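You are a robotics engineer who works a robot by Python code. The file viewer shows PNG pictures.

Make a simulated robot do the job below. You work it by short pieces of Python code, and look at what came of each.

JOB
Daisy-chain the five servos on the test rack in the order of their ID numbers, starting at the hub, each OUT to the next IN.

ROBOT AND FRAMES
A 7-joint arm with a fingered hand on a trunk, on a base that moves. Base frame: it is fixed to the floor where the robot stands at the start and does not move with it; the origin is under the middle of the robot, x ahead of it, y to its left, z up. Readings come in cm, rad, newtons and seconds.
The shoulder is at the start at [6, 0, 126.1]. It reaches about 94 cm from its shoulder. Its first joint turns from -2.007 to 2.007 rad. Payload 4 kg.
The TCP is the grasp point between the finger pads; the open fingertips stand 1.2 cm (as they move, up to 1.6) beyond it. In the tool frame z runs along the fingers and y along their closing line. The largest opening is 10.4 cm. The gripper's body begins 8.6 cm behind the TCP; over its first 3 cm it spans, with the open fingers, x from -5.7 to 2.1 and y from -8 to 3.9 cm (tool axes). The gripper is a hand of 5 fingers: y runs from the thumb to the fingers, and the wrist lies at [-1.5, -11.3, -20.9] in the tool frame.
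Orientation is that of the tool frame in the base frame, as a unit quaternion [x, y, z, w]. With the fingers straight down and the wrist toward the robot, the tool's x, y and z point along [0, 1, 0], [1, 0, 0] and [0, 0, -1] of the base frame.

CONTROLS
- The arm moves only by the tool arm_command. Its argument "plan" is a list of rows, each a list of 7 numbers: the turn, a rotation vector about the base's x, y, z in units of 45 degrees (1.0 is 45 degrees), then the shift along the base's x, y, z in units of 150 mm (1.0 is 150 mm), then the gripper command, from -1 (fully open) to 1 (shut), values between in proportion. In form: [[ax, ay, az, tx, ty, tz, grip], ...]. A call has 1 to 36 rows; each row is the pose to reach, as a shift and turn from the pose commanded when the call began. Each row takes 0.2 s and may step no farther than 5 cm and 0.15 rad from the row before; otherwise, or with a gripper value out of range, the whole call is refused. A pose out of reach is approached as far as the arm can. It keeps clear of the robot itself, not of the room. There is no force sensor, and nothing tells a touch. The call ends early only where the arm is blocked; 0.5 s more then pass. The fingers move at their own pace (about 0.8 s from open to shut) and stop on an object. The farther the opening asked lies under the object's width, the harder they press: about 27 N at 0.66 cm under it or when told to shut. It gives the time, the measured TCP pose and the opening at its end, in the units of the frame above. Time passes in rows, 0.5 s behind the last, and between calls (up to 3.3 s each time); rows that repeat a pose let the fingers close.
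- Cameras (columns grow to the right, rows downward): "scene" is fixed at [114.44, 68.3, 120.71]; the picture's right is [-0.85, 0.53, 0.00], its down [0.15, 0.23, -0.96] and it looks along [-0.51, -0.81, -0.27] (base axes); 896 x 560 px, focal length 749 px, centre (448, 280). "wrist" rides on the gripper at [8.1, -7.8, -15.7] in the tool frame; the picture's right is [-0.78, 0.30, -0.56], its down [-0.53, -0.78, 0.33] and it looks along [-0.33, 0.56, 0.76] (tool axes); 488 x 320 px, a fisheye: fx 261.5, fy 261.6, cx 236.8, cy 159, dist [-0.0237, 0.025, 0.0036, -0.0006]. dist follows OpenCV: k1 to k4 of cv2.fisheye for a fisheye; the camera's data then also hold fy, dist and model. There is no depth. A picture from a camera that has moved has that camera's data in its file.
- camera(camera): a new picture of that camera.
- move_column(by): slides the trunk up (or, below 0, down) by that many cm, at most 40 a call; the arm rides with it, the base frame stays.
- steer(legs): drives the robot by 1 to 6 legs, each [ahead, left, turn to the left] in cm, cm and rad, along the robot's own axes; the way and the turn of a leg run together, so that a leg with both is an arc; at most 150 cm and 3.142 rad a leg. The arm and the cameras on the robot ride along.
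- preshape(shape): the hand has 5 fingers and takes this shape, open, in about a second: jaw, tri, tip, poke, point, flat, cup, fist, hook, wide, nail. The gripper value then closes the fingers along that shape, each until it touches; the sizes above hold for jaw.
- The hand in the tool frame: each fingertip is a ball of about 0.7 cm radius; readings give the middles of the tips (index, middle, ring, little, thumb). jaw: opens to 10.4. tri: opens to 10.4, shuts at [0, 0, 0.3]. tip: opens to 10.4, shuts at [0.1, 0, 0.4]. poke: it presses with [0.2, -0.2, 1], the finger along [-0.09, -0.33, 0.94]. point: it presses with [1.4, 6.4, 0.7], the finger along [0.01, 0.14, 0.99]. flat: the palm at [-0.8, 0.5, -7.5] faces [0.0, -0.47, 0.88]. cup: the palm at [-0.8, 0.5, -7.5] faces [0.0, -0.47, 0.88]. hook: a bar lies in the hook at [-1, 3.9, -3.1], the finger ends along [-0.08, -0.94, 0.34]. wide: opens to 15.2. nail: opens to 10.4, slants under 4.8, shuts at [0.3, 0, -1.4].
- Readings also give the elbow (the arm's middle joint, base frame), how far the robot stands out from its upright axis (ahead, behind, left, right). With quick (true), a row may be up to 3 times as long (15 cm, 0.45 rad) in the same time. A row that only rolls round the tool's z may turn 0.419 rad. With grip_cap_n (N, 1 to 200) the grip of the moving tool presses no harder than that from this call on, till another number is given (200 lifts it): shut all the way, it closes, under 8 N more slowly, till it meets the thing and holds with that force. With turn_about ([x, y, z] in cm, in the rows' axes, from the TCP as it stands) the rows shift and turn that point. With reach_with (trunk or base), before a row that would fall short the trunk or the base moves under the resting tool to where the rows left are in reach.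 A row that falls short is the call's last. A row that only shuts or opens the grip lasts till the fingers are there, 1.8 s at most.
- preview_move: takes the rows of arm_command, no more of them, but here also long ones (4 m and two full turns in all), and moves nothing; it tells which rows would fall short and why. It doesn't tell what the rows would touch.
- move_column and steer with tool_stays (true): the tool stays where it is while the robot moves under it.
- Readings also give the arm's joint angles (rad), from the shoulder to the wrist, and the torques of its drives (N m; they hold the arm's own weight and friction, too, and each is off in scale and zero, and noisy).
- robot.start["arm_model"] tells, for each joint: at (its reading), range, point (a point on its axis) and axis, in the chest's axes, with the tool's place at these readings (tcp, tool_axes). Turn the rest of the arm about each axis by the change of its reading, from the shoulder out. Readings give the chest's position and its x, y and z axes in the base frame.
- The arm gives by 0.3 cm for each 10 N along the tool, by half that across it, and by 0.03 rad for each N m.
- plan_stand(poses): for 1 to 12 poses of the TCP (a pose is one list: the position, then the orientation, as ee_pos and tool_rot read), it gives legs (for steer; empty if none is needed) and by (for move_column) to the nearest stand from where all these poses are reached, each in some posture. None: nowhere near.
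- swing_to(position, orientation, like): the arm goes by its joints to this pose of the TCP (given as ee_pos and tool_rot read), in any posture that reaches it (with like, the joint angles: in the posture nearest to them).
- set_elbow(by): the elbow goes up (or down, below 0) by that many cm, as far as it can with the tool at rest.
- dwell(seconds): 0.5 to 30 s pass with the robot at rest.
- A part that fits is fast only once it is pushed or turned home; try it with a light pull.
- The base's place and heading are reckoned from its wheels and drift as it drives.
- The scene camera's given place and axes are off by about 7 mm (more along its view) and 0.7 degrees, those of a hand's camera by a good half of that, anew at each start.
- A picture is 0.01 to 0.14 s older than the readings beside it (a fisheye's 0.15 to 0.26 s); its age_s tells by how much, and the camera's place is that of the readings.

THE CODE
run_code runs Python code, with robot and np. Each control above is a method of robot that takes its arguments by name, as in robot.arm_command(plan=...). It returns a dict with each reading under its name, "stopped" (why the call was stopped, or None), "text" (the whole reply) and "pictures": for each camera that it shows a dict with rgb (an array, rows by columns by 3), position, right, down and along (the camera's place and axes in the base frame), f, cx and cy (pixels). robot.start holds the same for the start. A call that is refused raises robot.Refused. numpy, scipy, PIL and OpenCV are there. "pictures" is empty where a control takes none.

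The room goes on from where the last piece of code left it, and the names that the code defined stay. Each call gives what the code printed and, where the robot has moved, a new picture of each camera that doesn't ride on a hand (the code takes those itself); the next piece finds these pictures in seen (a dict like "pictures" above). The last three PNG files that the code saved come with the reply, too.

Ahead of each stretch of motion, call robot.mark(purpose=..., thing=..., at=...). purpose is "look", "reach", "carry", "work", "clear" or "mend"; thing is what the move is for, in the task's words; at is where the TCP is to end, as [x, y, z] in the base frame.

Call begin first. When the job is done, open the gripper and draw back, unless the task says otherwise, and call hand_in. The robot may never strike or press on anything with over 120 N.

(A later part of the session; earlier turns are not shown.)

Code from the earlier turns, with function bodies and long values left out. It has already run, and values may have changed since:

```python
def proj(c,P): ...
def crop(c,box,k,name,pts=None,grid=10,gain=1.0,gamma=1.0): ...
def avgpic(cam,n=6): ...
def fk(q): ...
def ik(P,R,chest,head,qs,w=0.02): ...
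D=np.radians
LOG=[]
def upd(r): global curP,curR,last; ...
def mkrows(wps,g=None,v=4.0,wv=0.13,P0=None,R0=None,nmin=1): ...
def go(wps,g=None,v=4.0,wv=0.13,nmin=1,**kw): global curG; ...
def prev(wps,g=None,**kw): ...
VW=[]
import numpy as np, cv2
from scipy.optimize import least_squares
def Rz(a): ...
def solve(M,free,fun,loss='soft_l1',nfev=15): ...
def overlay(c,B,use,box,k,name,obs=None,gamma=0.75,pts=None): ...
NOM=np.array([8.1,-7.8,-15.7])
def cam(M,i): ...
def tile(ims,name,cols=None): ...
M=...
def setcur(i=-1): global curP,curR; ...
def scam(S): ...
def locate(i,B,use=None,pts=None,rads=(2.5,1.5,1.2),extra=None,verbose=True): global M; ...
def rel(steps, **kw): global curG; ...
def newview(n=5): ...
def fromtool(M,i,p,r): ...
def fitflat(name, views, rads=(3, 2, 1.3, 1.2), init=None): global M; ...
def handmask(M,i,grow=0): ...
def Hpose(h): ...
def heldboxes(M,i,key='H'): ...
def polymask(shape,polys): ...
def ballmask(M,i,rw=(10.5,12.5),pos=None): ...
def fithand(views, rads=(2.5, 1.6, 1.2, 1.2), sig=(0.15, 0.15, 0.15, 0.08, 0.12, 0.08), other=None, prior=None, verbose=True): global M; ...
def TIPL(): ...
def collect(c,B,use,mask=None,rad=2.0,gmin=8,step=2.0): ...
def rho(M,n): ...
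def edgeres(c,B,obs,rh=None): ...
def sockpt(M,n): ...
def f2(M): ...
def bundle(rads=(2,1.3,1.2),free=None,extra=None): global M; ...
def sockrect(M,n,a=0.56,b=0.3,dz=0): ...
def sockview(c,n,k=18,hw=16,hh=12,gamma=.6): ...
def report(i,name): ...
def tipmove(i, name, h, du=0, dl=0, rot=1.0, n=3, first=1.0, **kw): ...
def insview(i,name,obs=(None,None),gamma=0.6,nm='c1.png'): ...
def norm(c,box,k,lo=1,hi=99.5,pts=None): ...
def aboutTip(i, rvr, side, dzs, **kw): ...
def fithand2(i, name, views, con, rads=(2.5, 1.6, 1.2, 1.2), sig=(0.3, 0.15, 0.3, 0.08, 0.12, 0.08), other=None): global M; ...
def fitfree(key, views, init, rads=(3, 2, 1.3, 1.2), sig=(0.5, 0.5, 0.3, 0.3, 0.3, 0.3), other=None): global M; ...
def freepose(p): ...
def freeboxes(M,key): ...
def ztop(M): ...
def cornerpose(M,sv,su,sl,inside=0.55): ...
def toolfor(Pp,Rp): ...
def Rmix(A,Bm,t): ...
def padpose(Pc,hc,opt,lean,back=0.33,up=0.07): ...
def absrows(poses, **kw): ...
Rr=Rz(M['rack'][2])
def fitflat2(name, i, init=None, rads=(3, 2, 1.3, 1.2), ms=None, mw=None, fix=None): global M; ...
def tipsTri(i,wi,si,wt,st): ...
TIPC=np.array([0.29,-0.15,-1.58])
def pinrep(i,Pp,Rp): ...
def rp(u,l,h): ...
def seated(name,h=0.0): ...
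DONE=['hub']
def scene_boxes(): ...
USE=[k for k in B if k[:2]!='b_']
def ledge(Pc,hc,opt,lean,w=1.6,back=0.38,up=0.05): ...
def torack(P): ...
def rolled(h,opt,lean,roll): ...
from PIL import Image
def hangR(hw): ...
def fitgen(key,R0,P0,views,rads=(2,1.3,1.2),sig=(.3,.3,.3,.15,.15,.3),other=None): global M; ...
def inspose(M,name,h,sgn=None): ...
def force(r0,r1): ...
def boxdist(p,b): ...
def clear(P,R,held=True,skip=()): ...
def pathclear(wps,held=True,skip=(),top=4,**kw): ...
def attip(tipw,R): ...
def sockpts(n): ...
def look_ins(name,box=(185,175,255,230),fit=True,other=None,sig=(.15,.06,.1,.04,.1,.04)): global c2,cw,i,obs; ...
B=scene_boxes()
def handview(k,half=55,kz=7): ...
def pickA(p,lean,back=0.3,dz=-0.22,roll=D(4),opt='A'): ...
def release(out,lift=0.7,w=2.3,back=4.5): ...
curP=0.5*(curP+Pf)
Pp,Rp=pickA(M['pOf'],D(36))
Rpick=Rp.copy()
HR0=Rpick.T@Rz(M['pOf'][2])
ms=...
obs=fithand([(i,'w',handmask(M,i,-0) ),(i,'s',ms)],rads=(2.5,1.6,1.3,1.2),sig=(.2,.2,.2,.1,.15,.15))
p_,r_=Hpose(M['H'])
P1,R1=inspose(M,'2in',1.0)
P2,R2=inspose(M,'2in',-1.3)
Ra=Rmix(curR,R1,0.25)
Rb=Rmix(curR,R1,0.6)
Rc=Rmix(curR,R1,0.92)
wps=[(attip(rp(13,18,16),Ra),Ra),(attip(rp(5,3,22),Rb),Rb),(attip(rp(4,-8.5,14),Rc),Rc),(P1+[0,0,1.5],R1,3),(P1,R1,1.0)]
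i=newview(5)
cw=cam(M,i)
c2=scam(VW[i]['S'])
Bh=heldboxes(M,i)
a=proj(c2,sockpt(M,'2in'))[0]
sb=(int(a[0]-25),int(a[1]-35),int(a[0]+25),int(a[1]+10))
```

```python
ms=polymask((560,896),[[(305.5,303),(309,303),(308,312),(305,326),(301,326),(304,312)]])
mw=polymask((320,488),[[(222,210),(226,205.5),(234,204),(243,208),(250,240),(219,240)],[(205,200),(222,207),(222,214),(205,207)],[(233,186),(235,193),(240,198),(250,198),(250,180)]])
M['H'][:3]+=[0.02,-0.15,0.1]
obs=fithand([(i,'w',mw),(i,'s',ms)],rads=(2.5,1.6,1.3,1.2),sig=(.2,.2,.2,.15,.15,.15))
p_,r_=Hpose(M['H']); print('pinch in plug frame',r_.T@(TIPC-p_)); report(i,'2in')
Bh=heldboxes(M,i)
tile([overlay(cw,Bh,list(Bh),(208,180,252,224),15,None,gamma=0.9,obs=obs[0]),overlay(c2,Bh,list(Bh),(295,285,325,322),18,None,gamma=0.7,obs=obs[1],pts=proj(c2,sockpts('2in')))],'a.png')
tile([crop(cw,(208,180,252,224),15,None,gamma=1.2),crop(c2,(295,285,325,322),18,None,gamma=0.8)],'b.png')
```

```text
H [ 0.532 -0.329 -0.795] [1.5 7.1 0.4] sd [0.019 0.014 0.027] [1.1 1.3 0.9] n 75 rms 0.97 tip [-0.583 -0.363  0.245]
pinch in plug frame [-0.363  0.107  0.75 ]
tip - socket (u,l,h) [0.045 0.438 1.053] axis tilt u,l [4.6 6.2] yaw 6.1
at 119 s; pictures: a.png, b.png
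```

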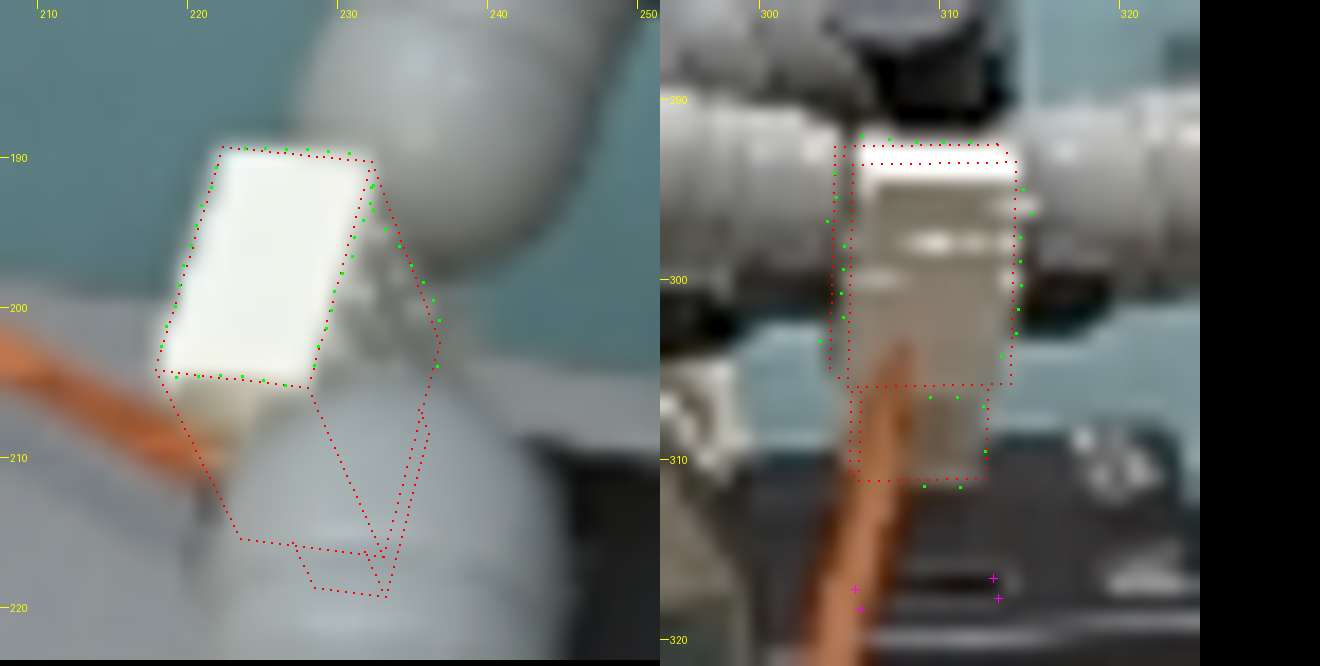

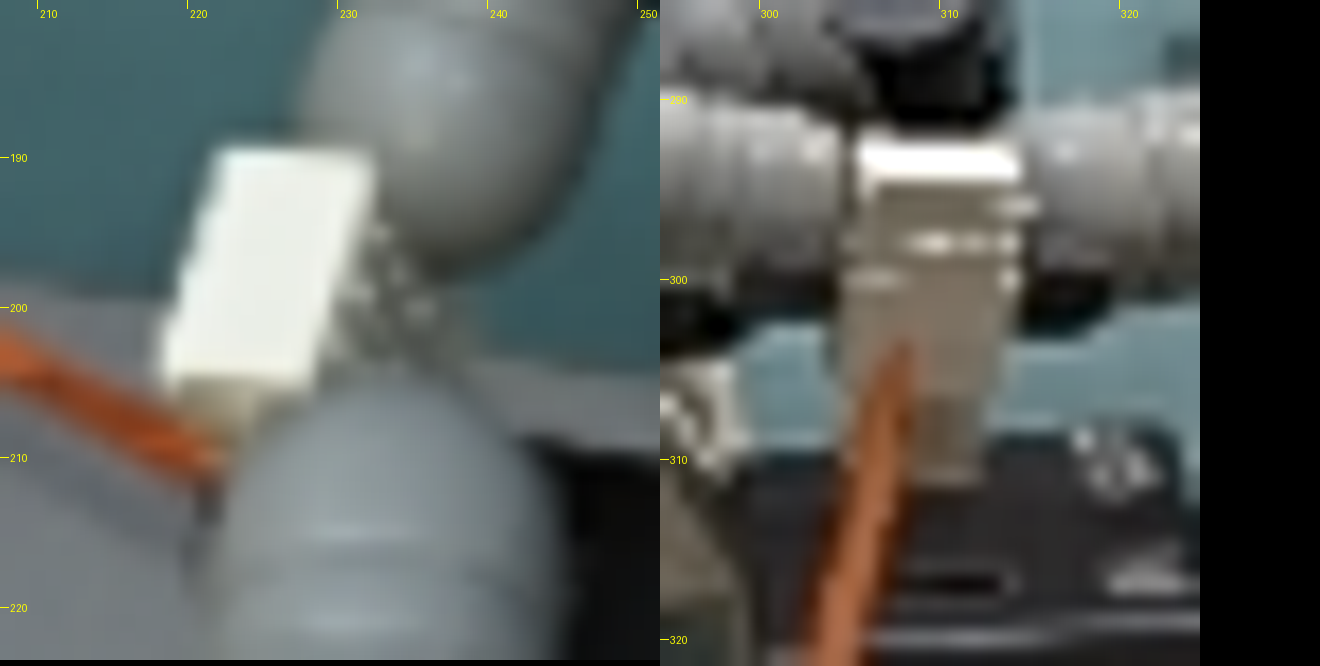

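```python
big=avgpic('wrist',16)
g=big['rgb'].astype(float) if isinstance(big,dict) else big.astype(float)
sub=g[184:214,212:248]
def show_ch(a,lo,hi): 
    return Image.fromarray((np.clip((a-lo)/(hi-lo),0,1)*255).astype(np.uint8)).resize((a.shape[1]*18,a.shape[0]*18),Image.BICUBIC).convert('RGB')
L=sub.mean(2); C=sub[...,0]-sub[...,2]
tile([show_ch(L,70,170),show_ch(C,-25,20)],'a.png')
np.set_printoptions(linewidth=200)
print(np.arange(232,244)); 
for y in range(196,210): print(y,g[y,232:244].mean(1).round().astype(int),(g[y,232:244,0]-g[y,232:244,2]).round().astype(int))
```

```text
[232 233 234 235 236 237 238 239 240 241 242 243]
196 [131 119  99  84  77  76  76  74  70  69  72  81] [  6   6   6   5   6   5   3   2  -1  -6 -12 -19]
197 [117 103 113  92  70  64  67  69  71  75  83  92] [  5   5   5   5   5   3  -1  -6 -10 -16 -22 -28]
198 [129 105 124 102  78  70  74  79  81  86  93  93] [  6   4   3   4   4   0  -6 -14 -20 -26 -30 -33]
199 [152 105 101 103 101  95  97  96  94  93  93  92] [  5   4   3   2   1  -3  -9 -18 -27 -32 -34 -35]
200 [129  99 100 124 124 100  97  96  95  93  92  90] [  4   3   3   1   1  -2  -8 -17 -27 -33 -35 -36]
201 [115 110  99 108 109  98 101 100  96  92  91  90] [  4   3   2   2   1  -1  -6 -13 -22 -30 -34 -35]
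202 [104 107  98  95  96 100 105 103  97  92  91  91] [  3   2   1   1   1   0  -2  -7 -16 -24 -28 -30]
203 [106 101 104  97  95 103 105 106 103  98  98  97] [  2   1   0   0   0   0  -1  -5 -11 -16 -19 -21]
204 [128 121 125 108  98 101 105 116 120 120 119 114] [ -2  -2  -3  -3  -3  -2  -2  -4  -6  -8 -10 -11]
205 [130 128 127 119 113 109 105 112 119 122 123 123] [-7 -8 -8 -8 -7 -6 -5 -6 -6 -6 -6 -7]
206 [142 139 136 133 129 123 114 111 115 121 124 125] [-11 -11 -12 -11 -11 -10  -9  -8  -7  -6  -6  -6]
207 [149 146 144 142 139 134 125 116 114 118 124 125] [-12 -12 -13 -13 -12 -13 -12 -11  -9  -8  -7  -7]
208 [152 150 149 146 143 139 133 125 116 113 116 112] [-12 -12 -13 -13 -13 -13 -13 -12 -12 -10  -8  -6]
209 [157 156 152 149 146 143 137 131 122 109  89  64] [-12 -11 -12 -12 -12 -13 -13 -13 -12 -12 -10  -7]
at 119 s; pictures: a.png
```

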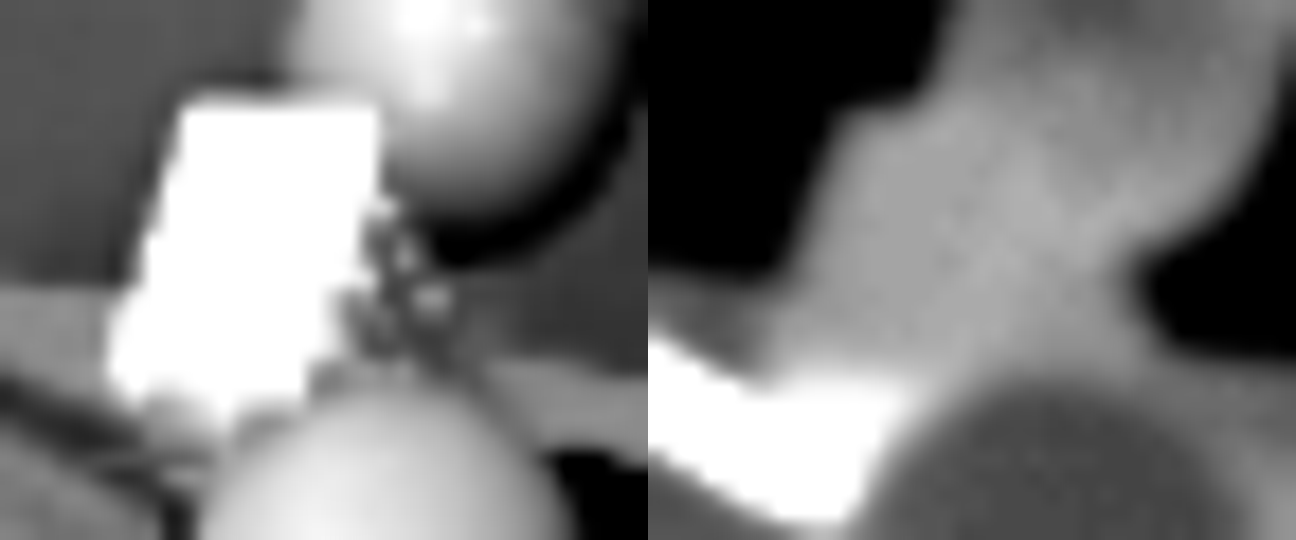

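```python
def fithandP(views,pts,rads=(1.6,1.2,1.2),sig=(.15,.15,.15,.1,.15,.1),other=None,ps=0.12):
    # pts: (camera, point in the plug frame, pixel, view index)
    global M
    h0=M['H'].copy()
    cs_=[cam(M,k) if t=='w' else scam(VW[k]['S']) for k,t,mk in views]
    def pr(M):
        o=[]
        for c,pl,px,k in pts:
            Pp_,Rp_=fromtool(M,k,*Hpose(M['H'])); o.append((proj(c,Pp_+Rp_@np.array(pl))[0]-px)/ps)
        return np.concatenate(o) if o else np.zeros(0)
    if pts:
        M,s,sd=solve(M,['H'],lambda M: np.r_[pr(M),(M['H']-h0)/sig])
    for rad in rads:
        obs=[]
        for (k,t,mk),c in zip(views,cs_):
            Bq=heldboxes(M,k); Bq.update(other or {}); obs.append(collect(c,Bq,['bH','nH'],mask=mk,rad=rad,step=1.2,gmin=6))
        def f(M): return np.concatenate([edgeres(c,heldboxes(M,k),o)/0.35 for (k,t,mk),c,o in zip(views,cs_,obs)]+[(M['H']-h0)/sig,pr(M)])
        M,s,sd=solve(M,['H'],f)
    p_,r_=Hpose(M['H']); print('H',M['H'][:3],np.degrees(M['H'][3:]).round(1),'rms',np.sqrt(np.mean(s.fun**2)).round(2),'pt res',(pr(M)*ps).round(1),'pinch',r_.T@(TIPC-p_))
    return obs
p_,r_=Hpose(M['H']); sy=np.sign(r_[1,1]); a_,b_,c_=M['plug'][:3]/2
pts=[(cw,[a_,sy*b_,c_],[239.6,202.3],i),(cw,[-a_,sy*b_,c_],[232.6,190.0],i),(cw,[-a_,sy*b_,-c_],[222.2,189.2],i),(cw,[-a_,-sy*b_,-c_],[217.7,204.0],i),(cw,[-a_,-sy*b_,c_],[228.3,205.3],i)]
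mw2=mw|polymask((320,488),[[(232,192),(241,198),(241,208),(231,206)]])
obs=fithandP([(i,'w',mw2),(i,'s',ms)],pts); report(i,'2in')
Bh=heldboxes(M,i)
tile([overlay(cw,Bh,list(Bh),(208,180,252,224),15,None,gamma=0.9,obs=obs[0]),overlay(c2,Bh,list(Bh),(295,285,325,322),18,None,gamma=0.7,obs=obs[1],pts=proj(c2,sockpts('2in')))],'a.png')
```

```text
H [ 0.584 -0.426 -1.098] [-0.4  1.5  0.9] rms 1.14 pt res [-0.2 -0.  -0.  -0.1  0.7 -0.   0.1  0.2 -0.5 -0. ] pinch [-0.062  0.244  0.576]
tip - socket (u,l,h) [-0.046  0.077  1.258] axis tilt u,l [5.5 0.7] yaw 4.2
at 119 s; pictures: a.png
```

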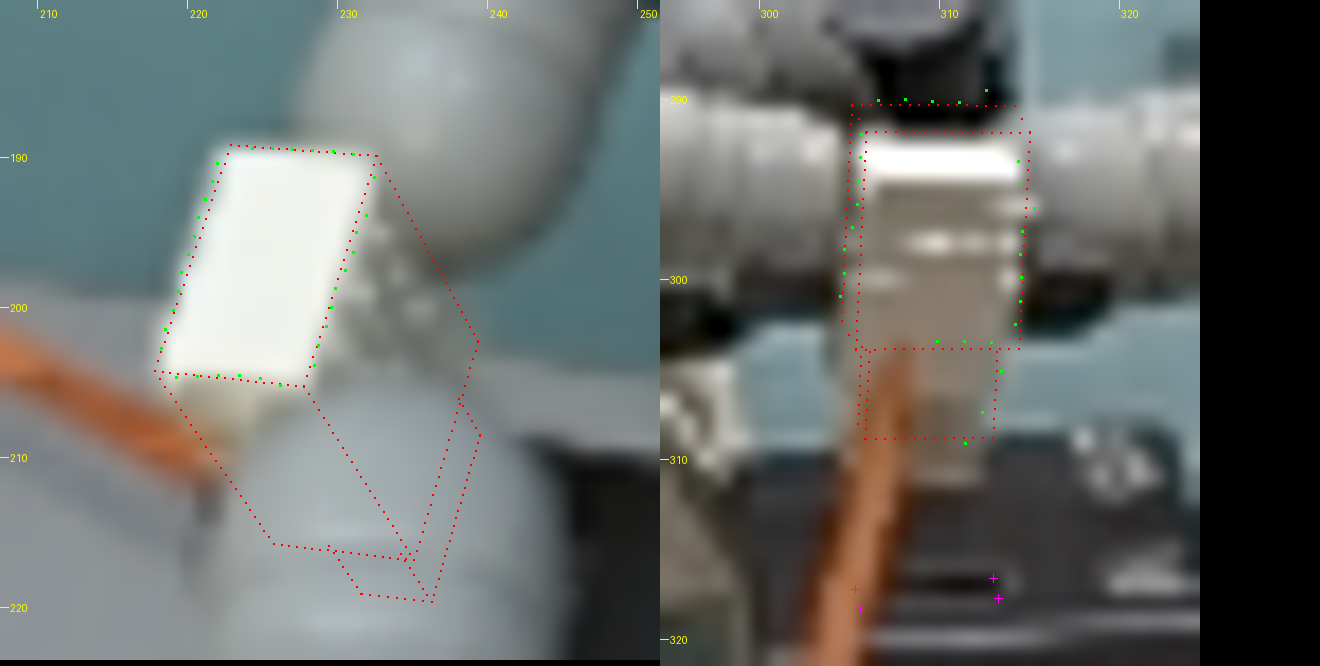

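```python
def scam2(S,dy=-0.5,dx=0.0):
    c=dict(scam0(S)); c['cy']=c['cy']+dy; c['cx']=c['cx']+dx; return c
if 'scam0' not in globals(): scam0=scam
scam=scam2
c2=scam(VW[i]['S'])
na,nb,nc=a_+M['plug'][3],M['plug'][4]/2,M['plug'][5]/2
print(M['plug'])
pts2=pts+[(c2,[-a_,-sy*b_,-c_],[314.6,294.2],i),(c2,[na,-sy*nb,-nc],[312.3,311.3],i)]
M['H']=np.r_[0.53,-0.33,-0.82,0,0.02,0.02]
obs=fithandP([(i,'w',mw2),(i,'s',ms)],pts2,ps=0.25); report(i,'2in')
Bh=heldboxes(M,i)
tile([overlay(cw,Bh,list(Bh),(208,180,252,224),15,None,gamma=0.9,obs=obs[0]),overlay(c2,Bh,list(Bh),(295,285,325,322),18,None,gamma=0.7,obs=obs[1],pts=proj(c2,sockpts('2in')))],'a.png')
```

```text
[1.61 1.16 0.7  0.72 0.91 0.36]
H [ 0.496 -0.297 -0.752] [1.4 5.9 0.4] rms 1.47 pt res [-2.4  0.  -0.3  0.2  0.3  0.2  0.2  0.1 -0.3 -0.1 -0.6 -0.7  0.  -0.3] pinch [-0.402  0.075  0.763]
tip - socket (u,l,h) [0.084 0.42  0.999] axis tilt u,l [4.6 5. ] yaw 5.9
at 119 s; pictures: a.png
```

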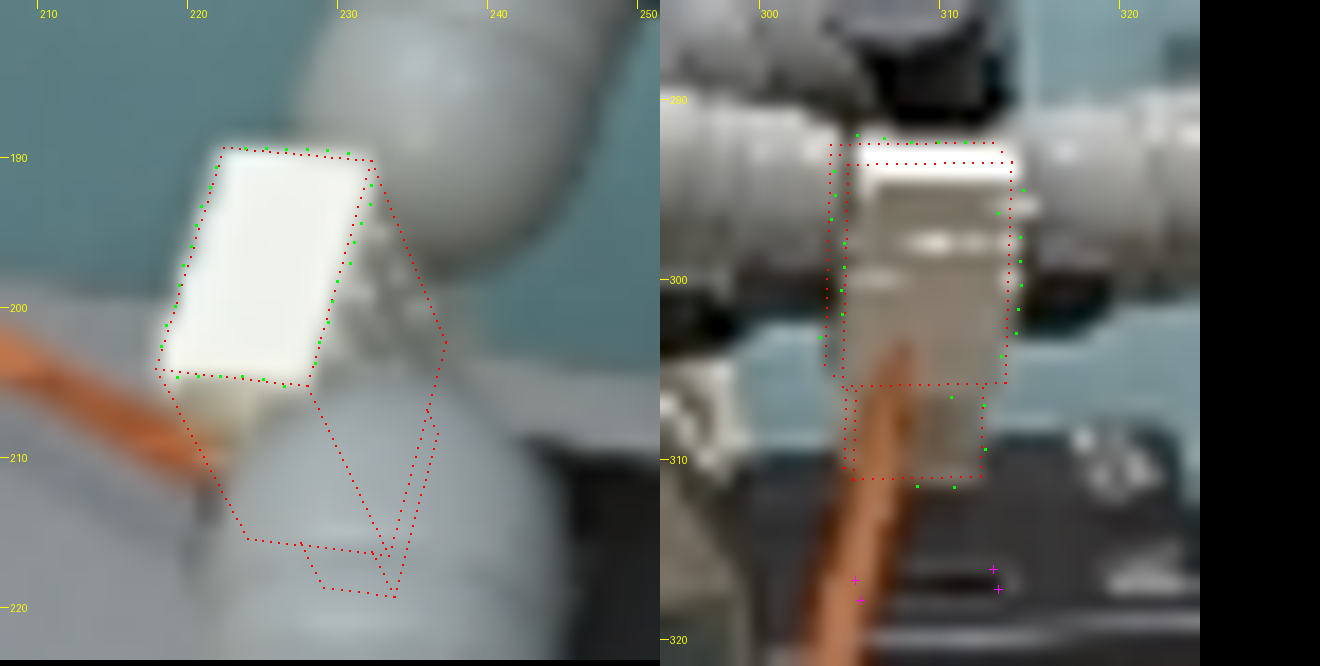

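```python
def ptsfit(pts,w=None,sig=(.3,.3,.3,.2,.3,.2)):
    h0=M['H'].copy(); w=np.ones(len(pts)) if w is None else np.array(w)
    def f(h):
        o=[]
        for (c,pl,px,k),ww in zip(pts,w):
            Pp_,Rp_=fromtool(M,k,*Hpose(h)); o.append(ww*(proj(c,Pp_+Rp_@np.array(pl))[0]-px)/0.3)
        return np.r_[np.concatenate(o),(h-h0)/sig]
    s=least_squares(f,h0); M['H']=s.x; p_,r_=Hpose(s.x)
    print('H',s.x[:3],np.degrees(s.x[3:]).round(1),'res',(s.fun[:-6]*.3/np.repeat(w,2)).round(1),'pinch',r_.T@(TIPC-p_))
ptsfit(pts2); report(i,'2in')
Bh=heldboxes(M,i)
tile([overlay(cw,Bh,list(Bh),(208,180,252,224),15,None,gamma=0.9),overlay(c2,Bh,list(Bh),(295,285,325,322),18,None,gamma=0.7,pts=proj(c2,sockpts('2in')))],'a.png')
```

```text
H [ 0.435 -0.28  -0.788] [0.6 0.7 0.5] res [-0.4  0.  -0.3  0.1  0.6  0.4  0.4  0.3 -0.5 -0.2 -0.7 -0.2 -0.4 -0.4] pinch [-0.359  0.072  0.729]
tip - socket (u,l,h) [0.121 0.219 0.969] axis tilt u,l [ 5.2 -0.1] yaw 5.2
at 119 s; pictures: a.png
```

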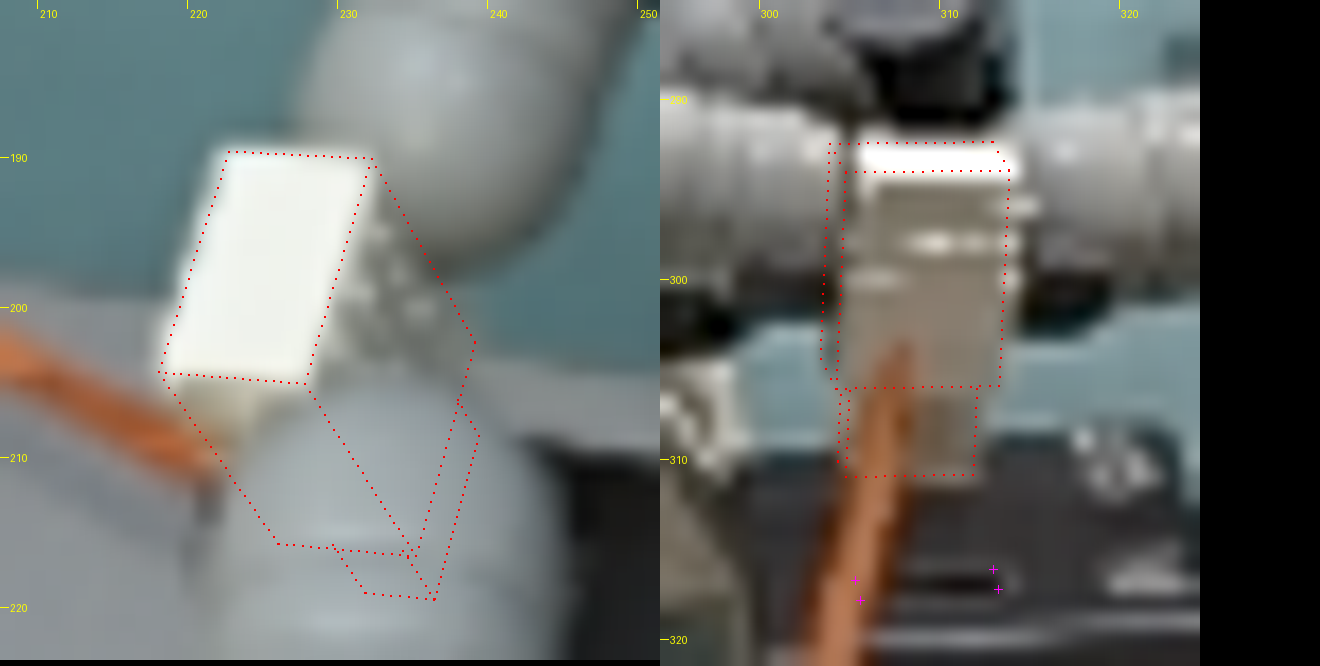

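```python
setcur(i)
r=tipmove(i,'2in',0.22,du=0.04,n=3)
i=newview(2); i=newview(6); ob=locate(i,B,USE)
cw=cam(M,i); c2=scam(VW[i]['S']); Bh=heldboxes(M,i); report(i,'2in')
tile([overlay(cw,Bh,list(Bh),(208,180,252,224),15,None,gamma=0.9),overlay(c2,Bh,list(Bh),(295,290,325,327),18,None,gamma=0.7,pts=proj(c2,sockpts('2in'))),crop(c2,(295,290,325,327),18,None,gamma=0.8)],'a.png')
```

```text
shift [-0.144 -0.184 -0.749] turn [ 1.9  4.9 -5.2]
t 120.1 stopped None pos [81.43, -19.24, 89.39] rot [0.738, 0.503, 0.376, -0.246] w 0.38 tips [0.53, 0.86, -1.33] [0.32, -1.3, -1.45]
  q [0.475, 1.408, -0.365, 1.431, -1.107, -1.239, 1.627] tau [-0.3, -20.58, -1.88, -3.08, 0.65, -1.06, -0.08] elbow [60.61, -15.84, 131.86] chest [24.16, 0.05, 126.08]
view 81 n 410 rms 0.71 corr [-0.13  -0.178 -0.052 -0.002 -0.001 -0.001] tool [ 81.475 -19.141  89.622]
tip - socket (u,l,h) [-0.066  0.129  0.271] axis tilt u,l [ 0.  -0.1] yaw 0.2
at 120 s; pictures: scene, a.png
```

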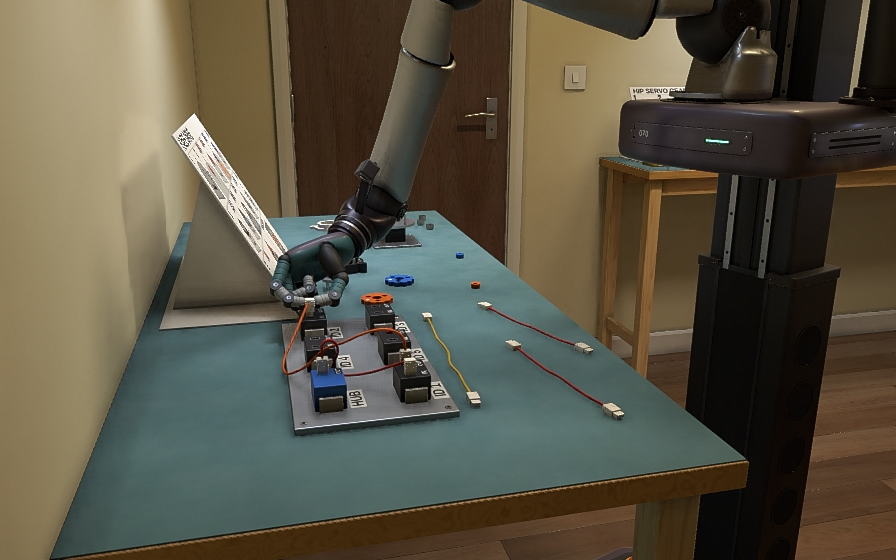

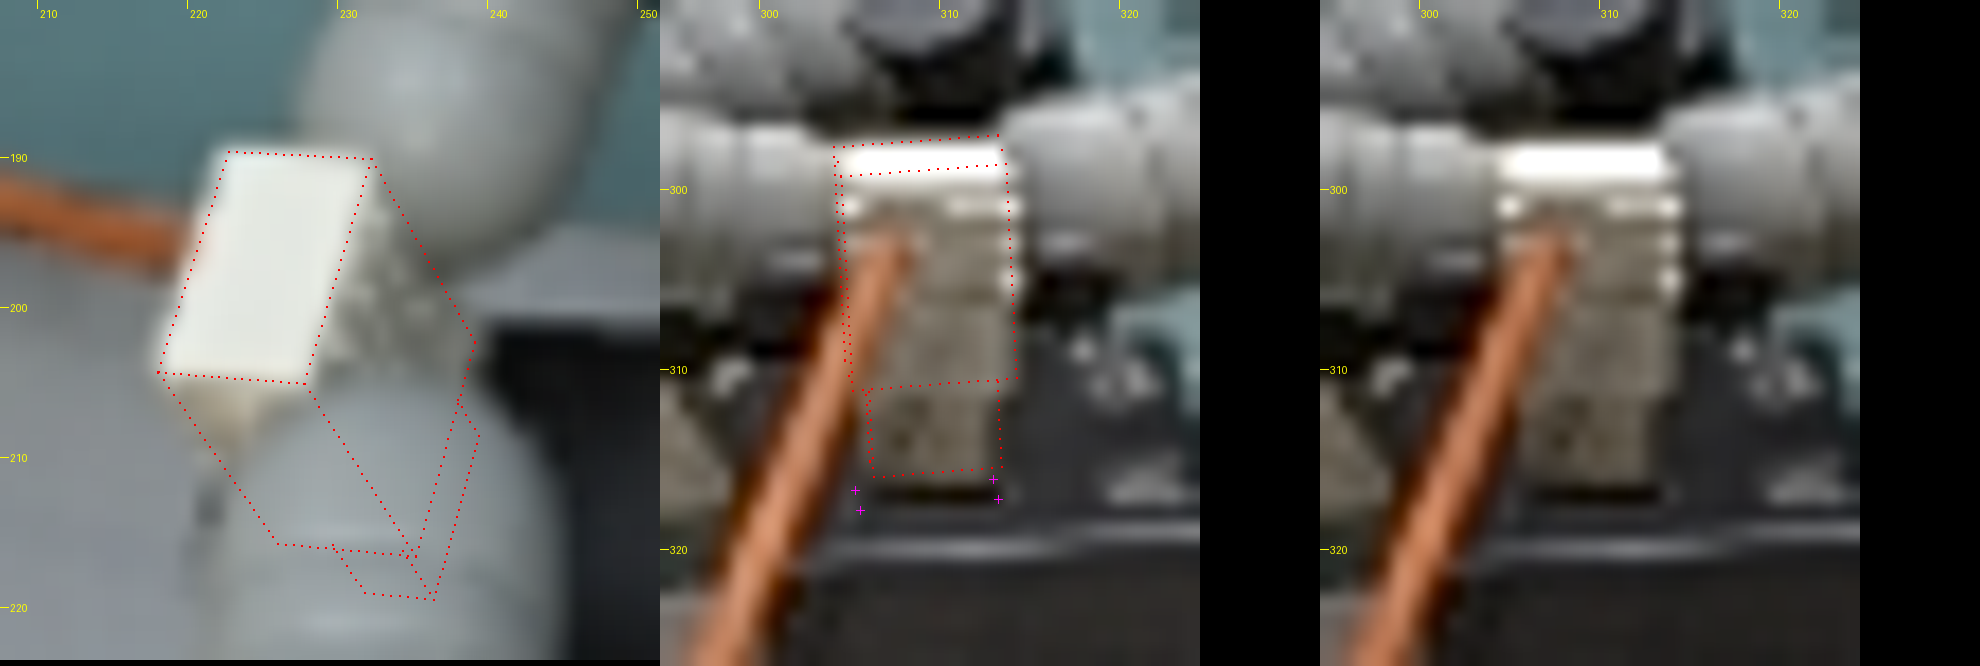

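```python
robot.mark(purpose='work',thing='push the orange plug into IN of servo ID 2',at=[float(x) for x in curP-[0,0,1.4]])
lat=Rr@[0.0,-0.08,0]; r0=LOG[-1]
r=rel([(lat+[0,0,-z],None,None) for z in (0.1,0.35,0.6,0.85,1.1)])
print(force(r0,LOG[-1]))
def lookA(name,wb=(208,180,252,224)):
    global i,cw,c2
    i=newview(2); i=newview(5); ob=locate(i,B,USE)
    cw=cam(M,i); c2=scam(VW[i]['S']); Bh=heldboxes(M,i); report(i,name)
    a=proj(c2,sockpt(M,name))[0]; sb=(int(a[0]-15),int(a[1]-26),int(a[0]+15),int(a[1]+9))
    tile([overlay(cw,Bh,list(Bh),wb,12,None,gamma=0.9),overlay(c2,{'s':seated(name)},['s'],sb,16,None,gamma=0.7),crop(c2,sb,16,None,gamma=0.8)],'a.png')
lookA('2in')
```

```text
t 121.5 stopped None pos [81.48, -19.62, 88.83] rot [0.737, 0.505, 0.377, -0.244] w 0.41 tips [0.41, 0.84, -1.23] [0.57, -1.42, -1.53]
  q [0.483, 1.431, -0.363, 1.401, -1.107, -1.241, 1.625] tau [-0.92, -14.44, -1.58, -1.33, -0.38, 1.02, -0.38] elbow [60.64, -15.84, 131.19] chest [24.04, 0.07, 126.1]
(array([-1.521, -1.128, 11.727]), np.float64(10.858015152481661))
view 83 n 417 rms 0.7 corr [-0.231 -0.072 -0.053 -0.002  0.    -0.004] tool [ 81.505 -19.367  89.009]
tip - socket (u,l,h) [ 0.037 -0.077 -0.345] axis tilt u,l [ 0.4 -0. ] yaw 0.4
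at 122 s; pictures: scene, a.png
```

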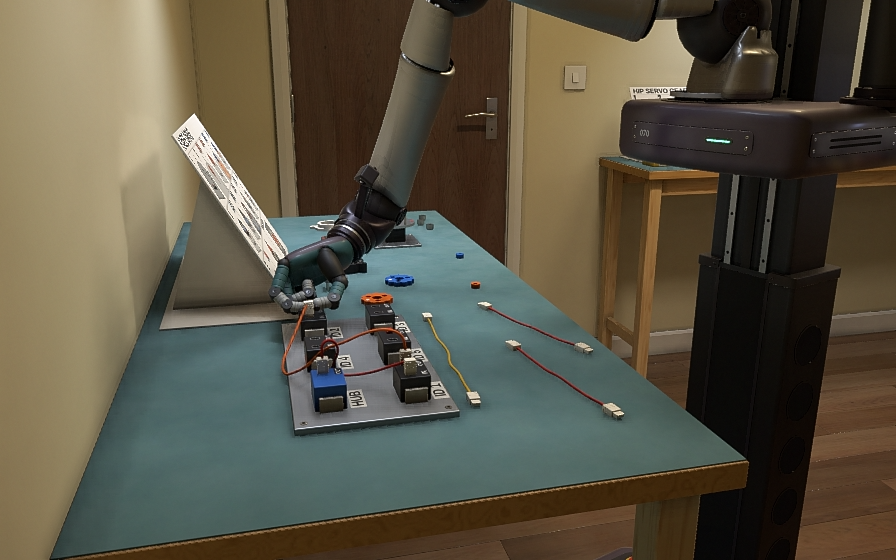

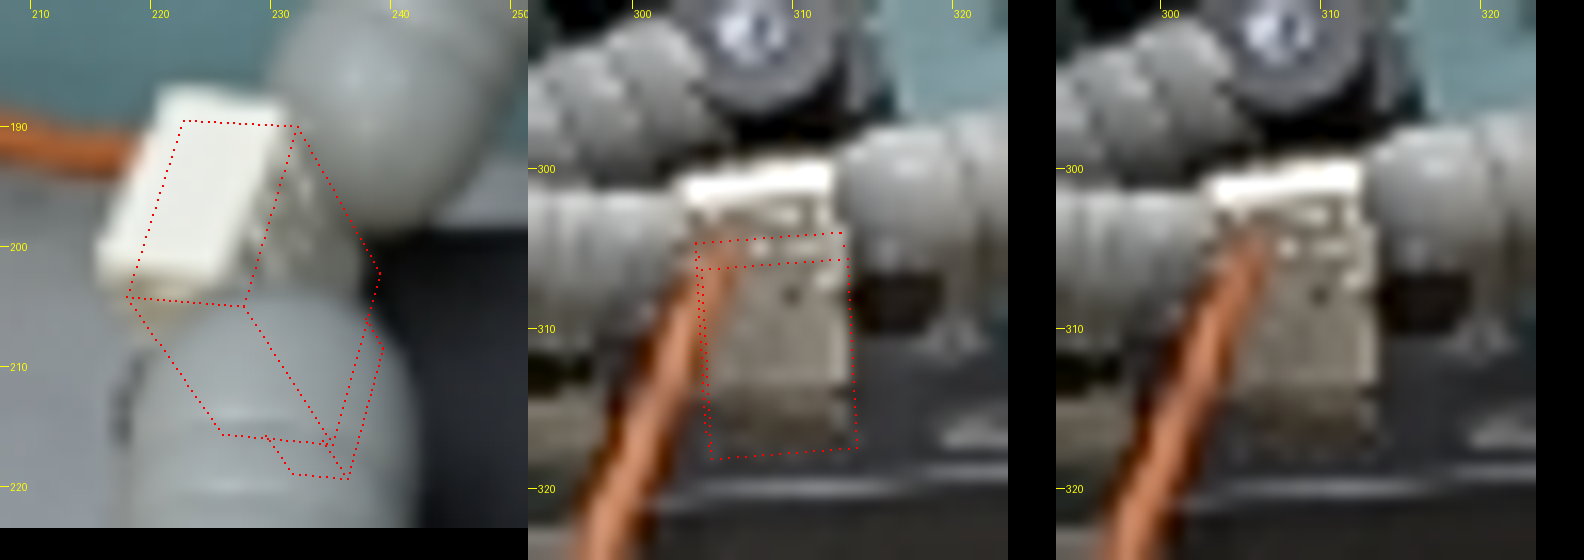

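```python
lat=Rr@[-0.12,0.0,0]
r=rel([(lat+[0,0,-z],None,None) for z in (0.1,0.28,0.45)])
print(force(r0,LOG[-1])); lookA('2in')
```

```text
t 122.5 stopped None pos [81.42, -19.58, 88.28] rot [0.737, 0.505, 0.377, -0.244] w 0.4 tips [0.41, 0.84, -1.23] [0.57, -1.42, -1.53]
  q [0.483, 1.442, -0.361, 1.396, -1.103, -1.237, 1.621] tau [-2.04, -15.24, -0.54, -1.27, -0.36, 0.26, -0.3] elbow [60.62, -16.13, 130.91] chest [24.14, 0.12, 126.14]
(array([-1.188, -3.443,  9.351]), np.float64(9.197163407699959))
view 85 n 354 rms 0.86 corr [ 0.002 -0.142  0.008 -0.    -0.006  0.001] tool [ 81.504 -19.459  88.413]
tip - socket (u,l,h) [ 0.064 -0.161 -0.942] axis tilt u,l [0.3 0.3] yaw 0.4
at 123 s; pictures: scene, a.png
```

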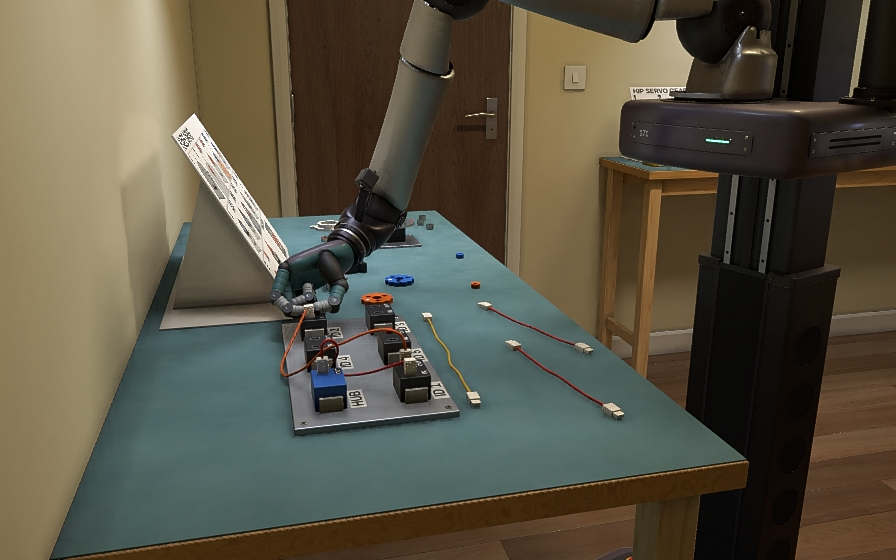

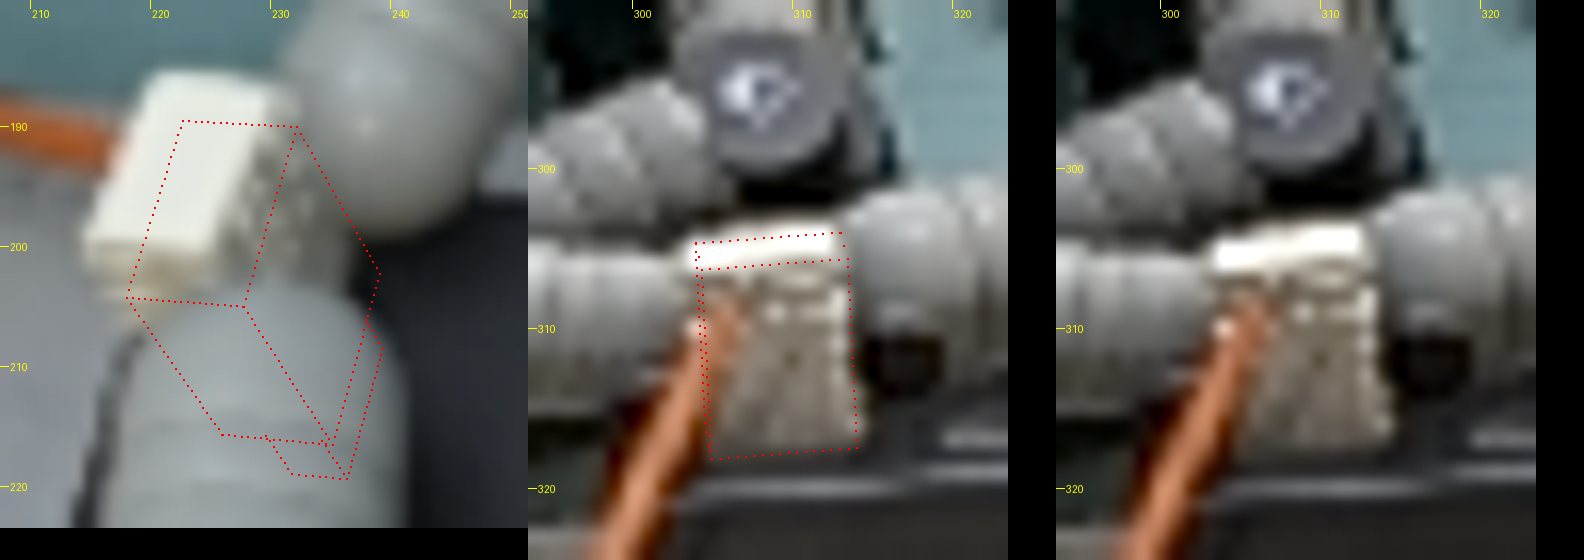

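```python
lat=Rr@[-0.06,0.05,0]
r=rel([(lat+[0,0,-z],None,None) for z in (0.2,0.42)])
print(force(r0,LOG[-1])); lookA('2in')
```

```text
t 123.1 stopped None pos [81.42, -19.56, 88.27] rot [0.736, 0.506, 0.379, -0.244] w 0.43 tips [0.41, 0.84, -1.23] [0.57, -1.42, -1.53]
  q [0.485, 1.445, -0.36, 1.393, -1.1, -1.241, 1.618] tau [-0.96, -10.57, -1.43, 0.4, -1.34, 1.73, -0.52] elbow [60.71, -16.15, 130.79] chest [24.09, 0.16, 126.16]
(array([ 0.471, -2.581, 16.91 ]), np.float64(17.794456137024074))
view 87 n 426 rms 0.73 corr [-0.152 -0.218  0.047 -0.007  0.002 -0.   ] tool [ 81.503 -19.382  88.381]
tip - socket (u,l,h) [ 0.04  -0.091 -0.973] axis tilt u,l [ 0.4 -0. ] yaw 0.3
at 123 s; pictures: scene, a.png
```

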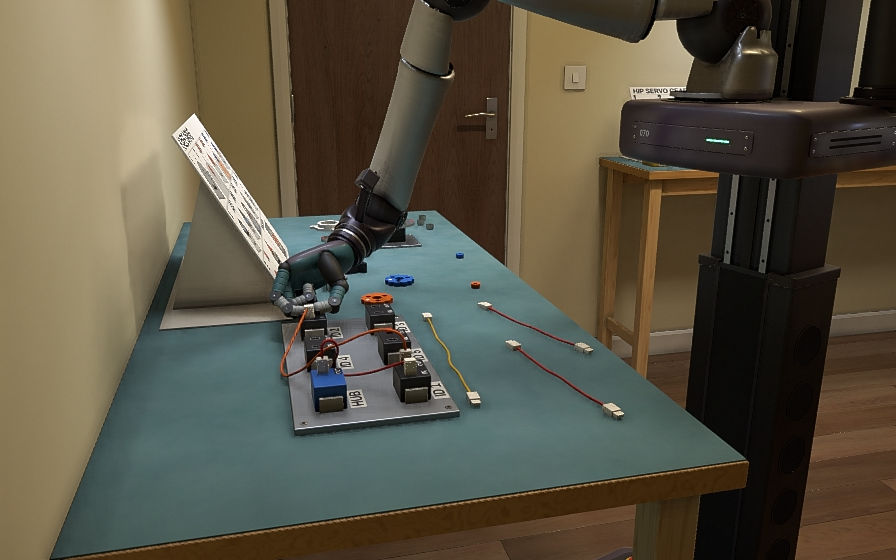

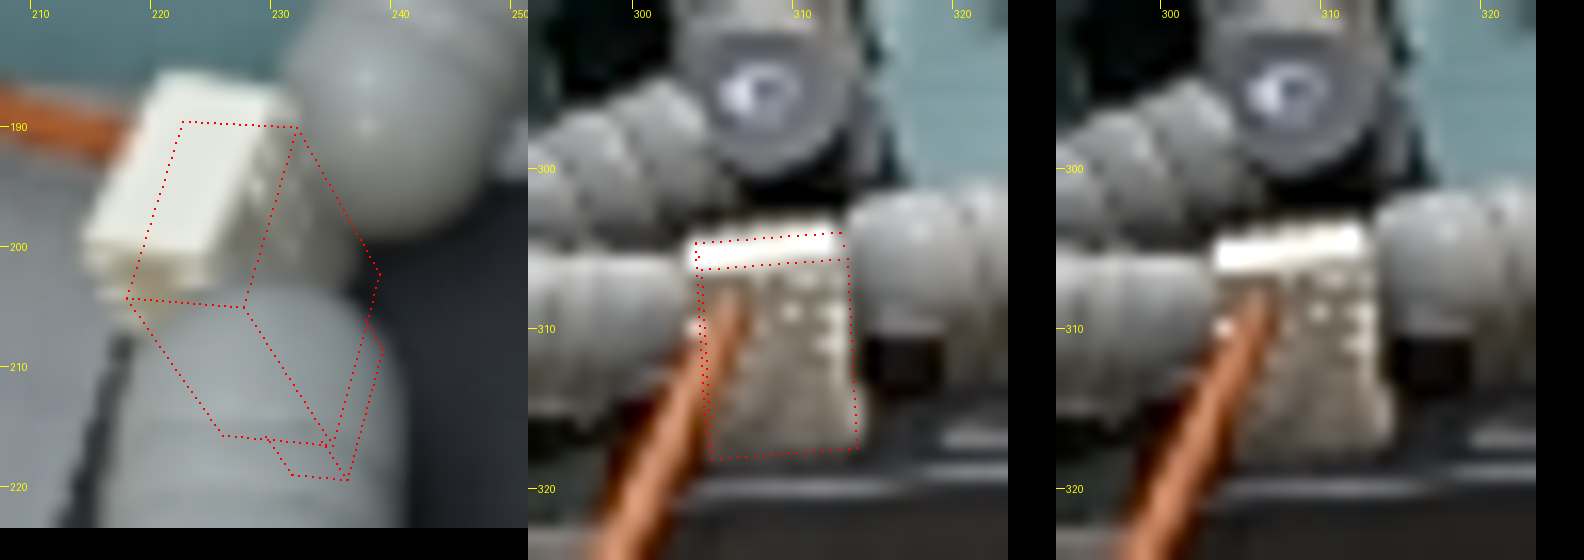

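```python
DONE.append('2in'); B=scene_boxes()
A0=VW[38]['S']['rgb'].astype(float) if isinstance(VW[38]['S'],dict) else VW[38]['S'].astype(float); A1=c2['rgb'].astype(float)
sh=cv2.phaseCorrelate(A0[110:230,165:260].mean(2),A1[110:230,165:260].mean(2)); print('poster shift',sh)
for n in ('Ar','Al','Br','Bl','Yr','Yl'): ob=fitflat(n,[(scam0(VW[i]['S']),None)],rads=(1.6,1.2))
Pp,Rp=pickA(M['pAr'],D(45)); print('cam',Pp+Rp@NOM,sorted(clear(Pp,Rp,held=False).items(),key=lambda kv:kv[1][0])[3:7])
Ppre,Rpre=pickA(M['pAr'],D(30),dz=5.0)
Pa=curP+[0,0,4]; Rm=Rmix(curR,Rpre,0.35); Pm=rp(-6,-11,14)
wps=[(Pa,curR,2.5),(Pm,Rm),(Ppre,Rpre)]
pathclear(wps,held=False); prev(wps+[(Pp,Rp)])
```

```text
poster shift ((-0.0020569043155944655, 0.002193437414575783), 0.99585837499755)
Ar [ 53.323 -19.287  -1.536] -88.0 sd [0.04  0.054 0.06 ] n 25 rms 0.89
Al [52.588  1.137  1.628] 93.3 sd [0.029 0.03  0.041] n 39 rms 1.0
Br [59.56  -4.111 -1.685] -96.5 sd [0.026 0.038 0.037] n 34 rms 1.09
Bl [62.06  16.234  1.419] 81.3 sd [0.016 0.018 0.019] n 52 rms 0.69
Yr [ 63.325 -19.591  -2.093] -119.9 sd [0.044 0.05  0.081] n 21 rms 0.78
Yl [72.816  6.132  1.233] 70.7 sd [0.017 0.021 0.028] n 41 rms 1.01
cam [44.837 -3.765 89.482] [('tip', (np.float64(0.07441415419849873), 'table')), ('pip', (np.float64(0.7309069641098119), 'table')), ('mpip', (np.float64(1.6207859273173342), 'table')), ('tmp', (np.float64(1.667304122528344), 'table'))]
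rows 14 [('thumb', (1.0, 'b_2in', 1)), ('idx', (1.1, 'b_2in', 1)), ('rpip', (1.7, 's2', 1)), ('dip', (2.2, 'b_2in', 1)), ('lpip', (2.3, 's2', 1)), ('mdip', (2.4, 'b_2in', 1))]
16 would fall short: row 12, 13, 14, 15, 16 (row 12: the arm would meet the robot's body; short by 0.9 cm and 0.052 rad; another posture of the arm reaches the last pose; with reach_with the robot looks for a place from which the rows are in reach)
fingertips at the last pose, as now bent (base frame): [[54.1, -18.8, 84.6], [52.8, -16.4, 88.6], [52.4, -17.1, 90.3], [52.2, -17.6, 91.5], [51.9, -18.5, 84.5]]
at 123 s; pictures: scene
```

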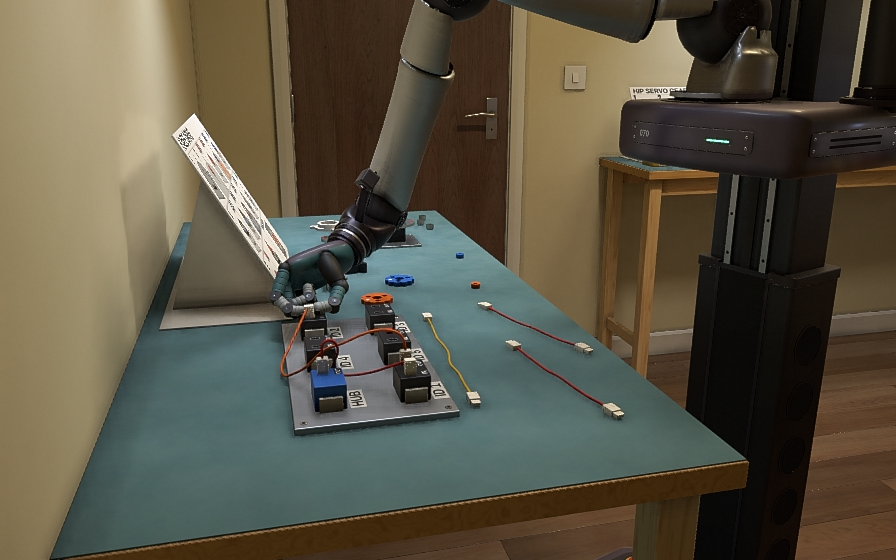

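```python
def prevt(wps,**kw):
    rows=mkrows(wps,**kw); t=robot.preview_move(plan=rows)['text']; return len(rows),t.split('\n')[0][:330]
for lean in (30,38,45):
    Pp,Rp=pickA(M['pAr'],D(lean)); Ppre,Rpre=pickA(M['pAr'],D(lean),dz=5)
    print(lean,prevt([(Pa,curR,2.5),(rp(-3,-8,16),Rmix(curR,Rpre,0.45)),(np.array([66,-17,97.]),Rpre),(Ppre,Rpre),(Pp,Rp)]))
Pp,Rp=pickA(M['pAr'],D(45))
q=np.array([-0.8,1.2,-0.9,2.0,0.2,0.3,0.5]); 
for ch in ([24.1,0.1,126.1],[24.1,0.1,138],[12,0.1,126.1]):
    ch=np.array(ch); q1,e=ik(Pp,Rp,ch,0,q); print(ch,q1.round(2),round(e,2),(fk(q1)[2][[3,5]]+ch).round(0))
print(last['stands out'],last['trunk travel left (down, up)'])
```

```text
30 (19, "would fall short: row 17, 18, 19 (row 17: the arm would meet the robot's body; short by 4.0 cm and 0.0 rad; another posture of the arm reaches the last pose; with reach_with the robot looks for a place from which the rows are in reach)")
38 (20, "would fall short: row 18, 19, 20 (row 18: the arm would meet the robot's body; short by 4.0 cm and 0.0 rad; another posture of the arm reaches the last pose; with reach_with the robot looks for a place from which the rows are in reach)")
45 (21, "would fall short: row 19, 20, 21 (row 19: the arm would meet the robot's body; short by 4.1 cm and 0.0 rad; another posture of the arm reaches the last pose; with reach_with the robot looks for a place from which the rows are in reach)")
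[ 24.1   0.1 126.1] [-1.03  2.08 -0.5   2.28  0.64 -0.98  0.63] 0.0 [[ 46.  26. 109.]
 [ 41.  -7. 100.]]
[ 24.1   0.1 138. ] [-1.12  2.27 -0.39  1.91  0.91 -0.8   0.45] 0.0 [[ 42.  24. 115.]
 [ 41.  -7. 100.]]
[ 12.    0.1 126.1] [-0.83  1.9  -0.78  2.08  0.4  -0.77  0.51] 0.0 [[ 40.  25. 115.]
 [ 41.  -7. 100.]]
[61.6, 27.6, 27.6, 38.2] [-84.4, 14.6]
at 123 s; pictures: scene
```

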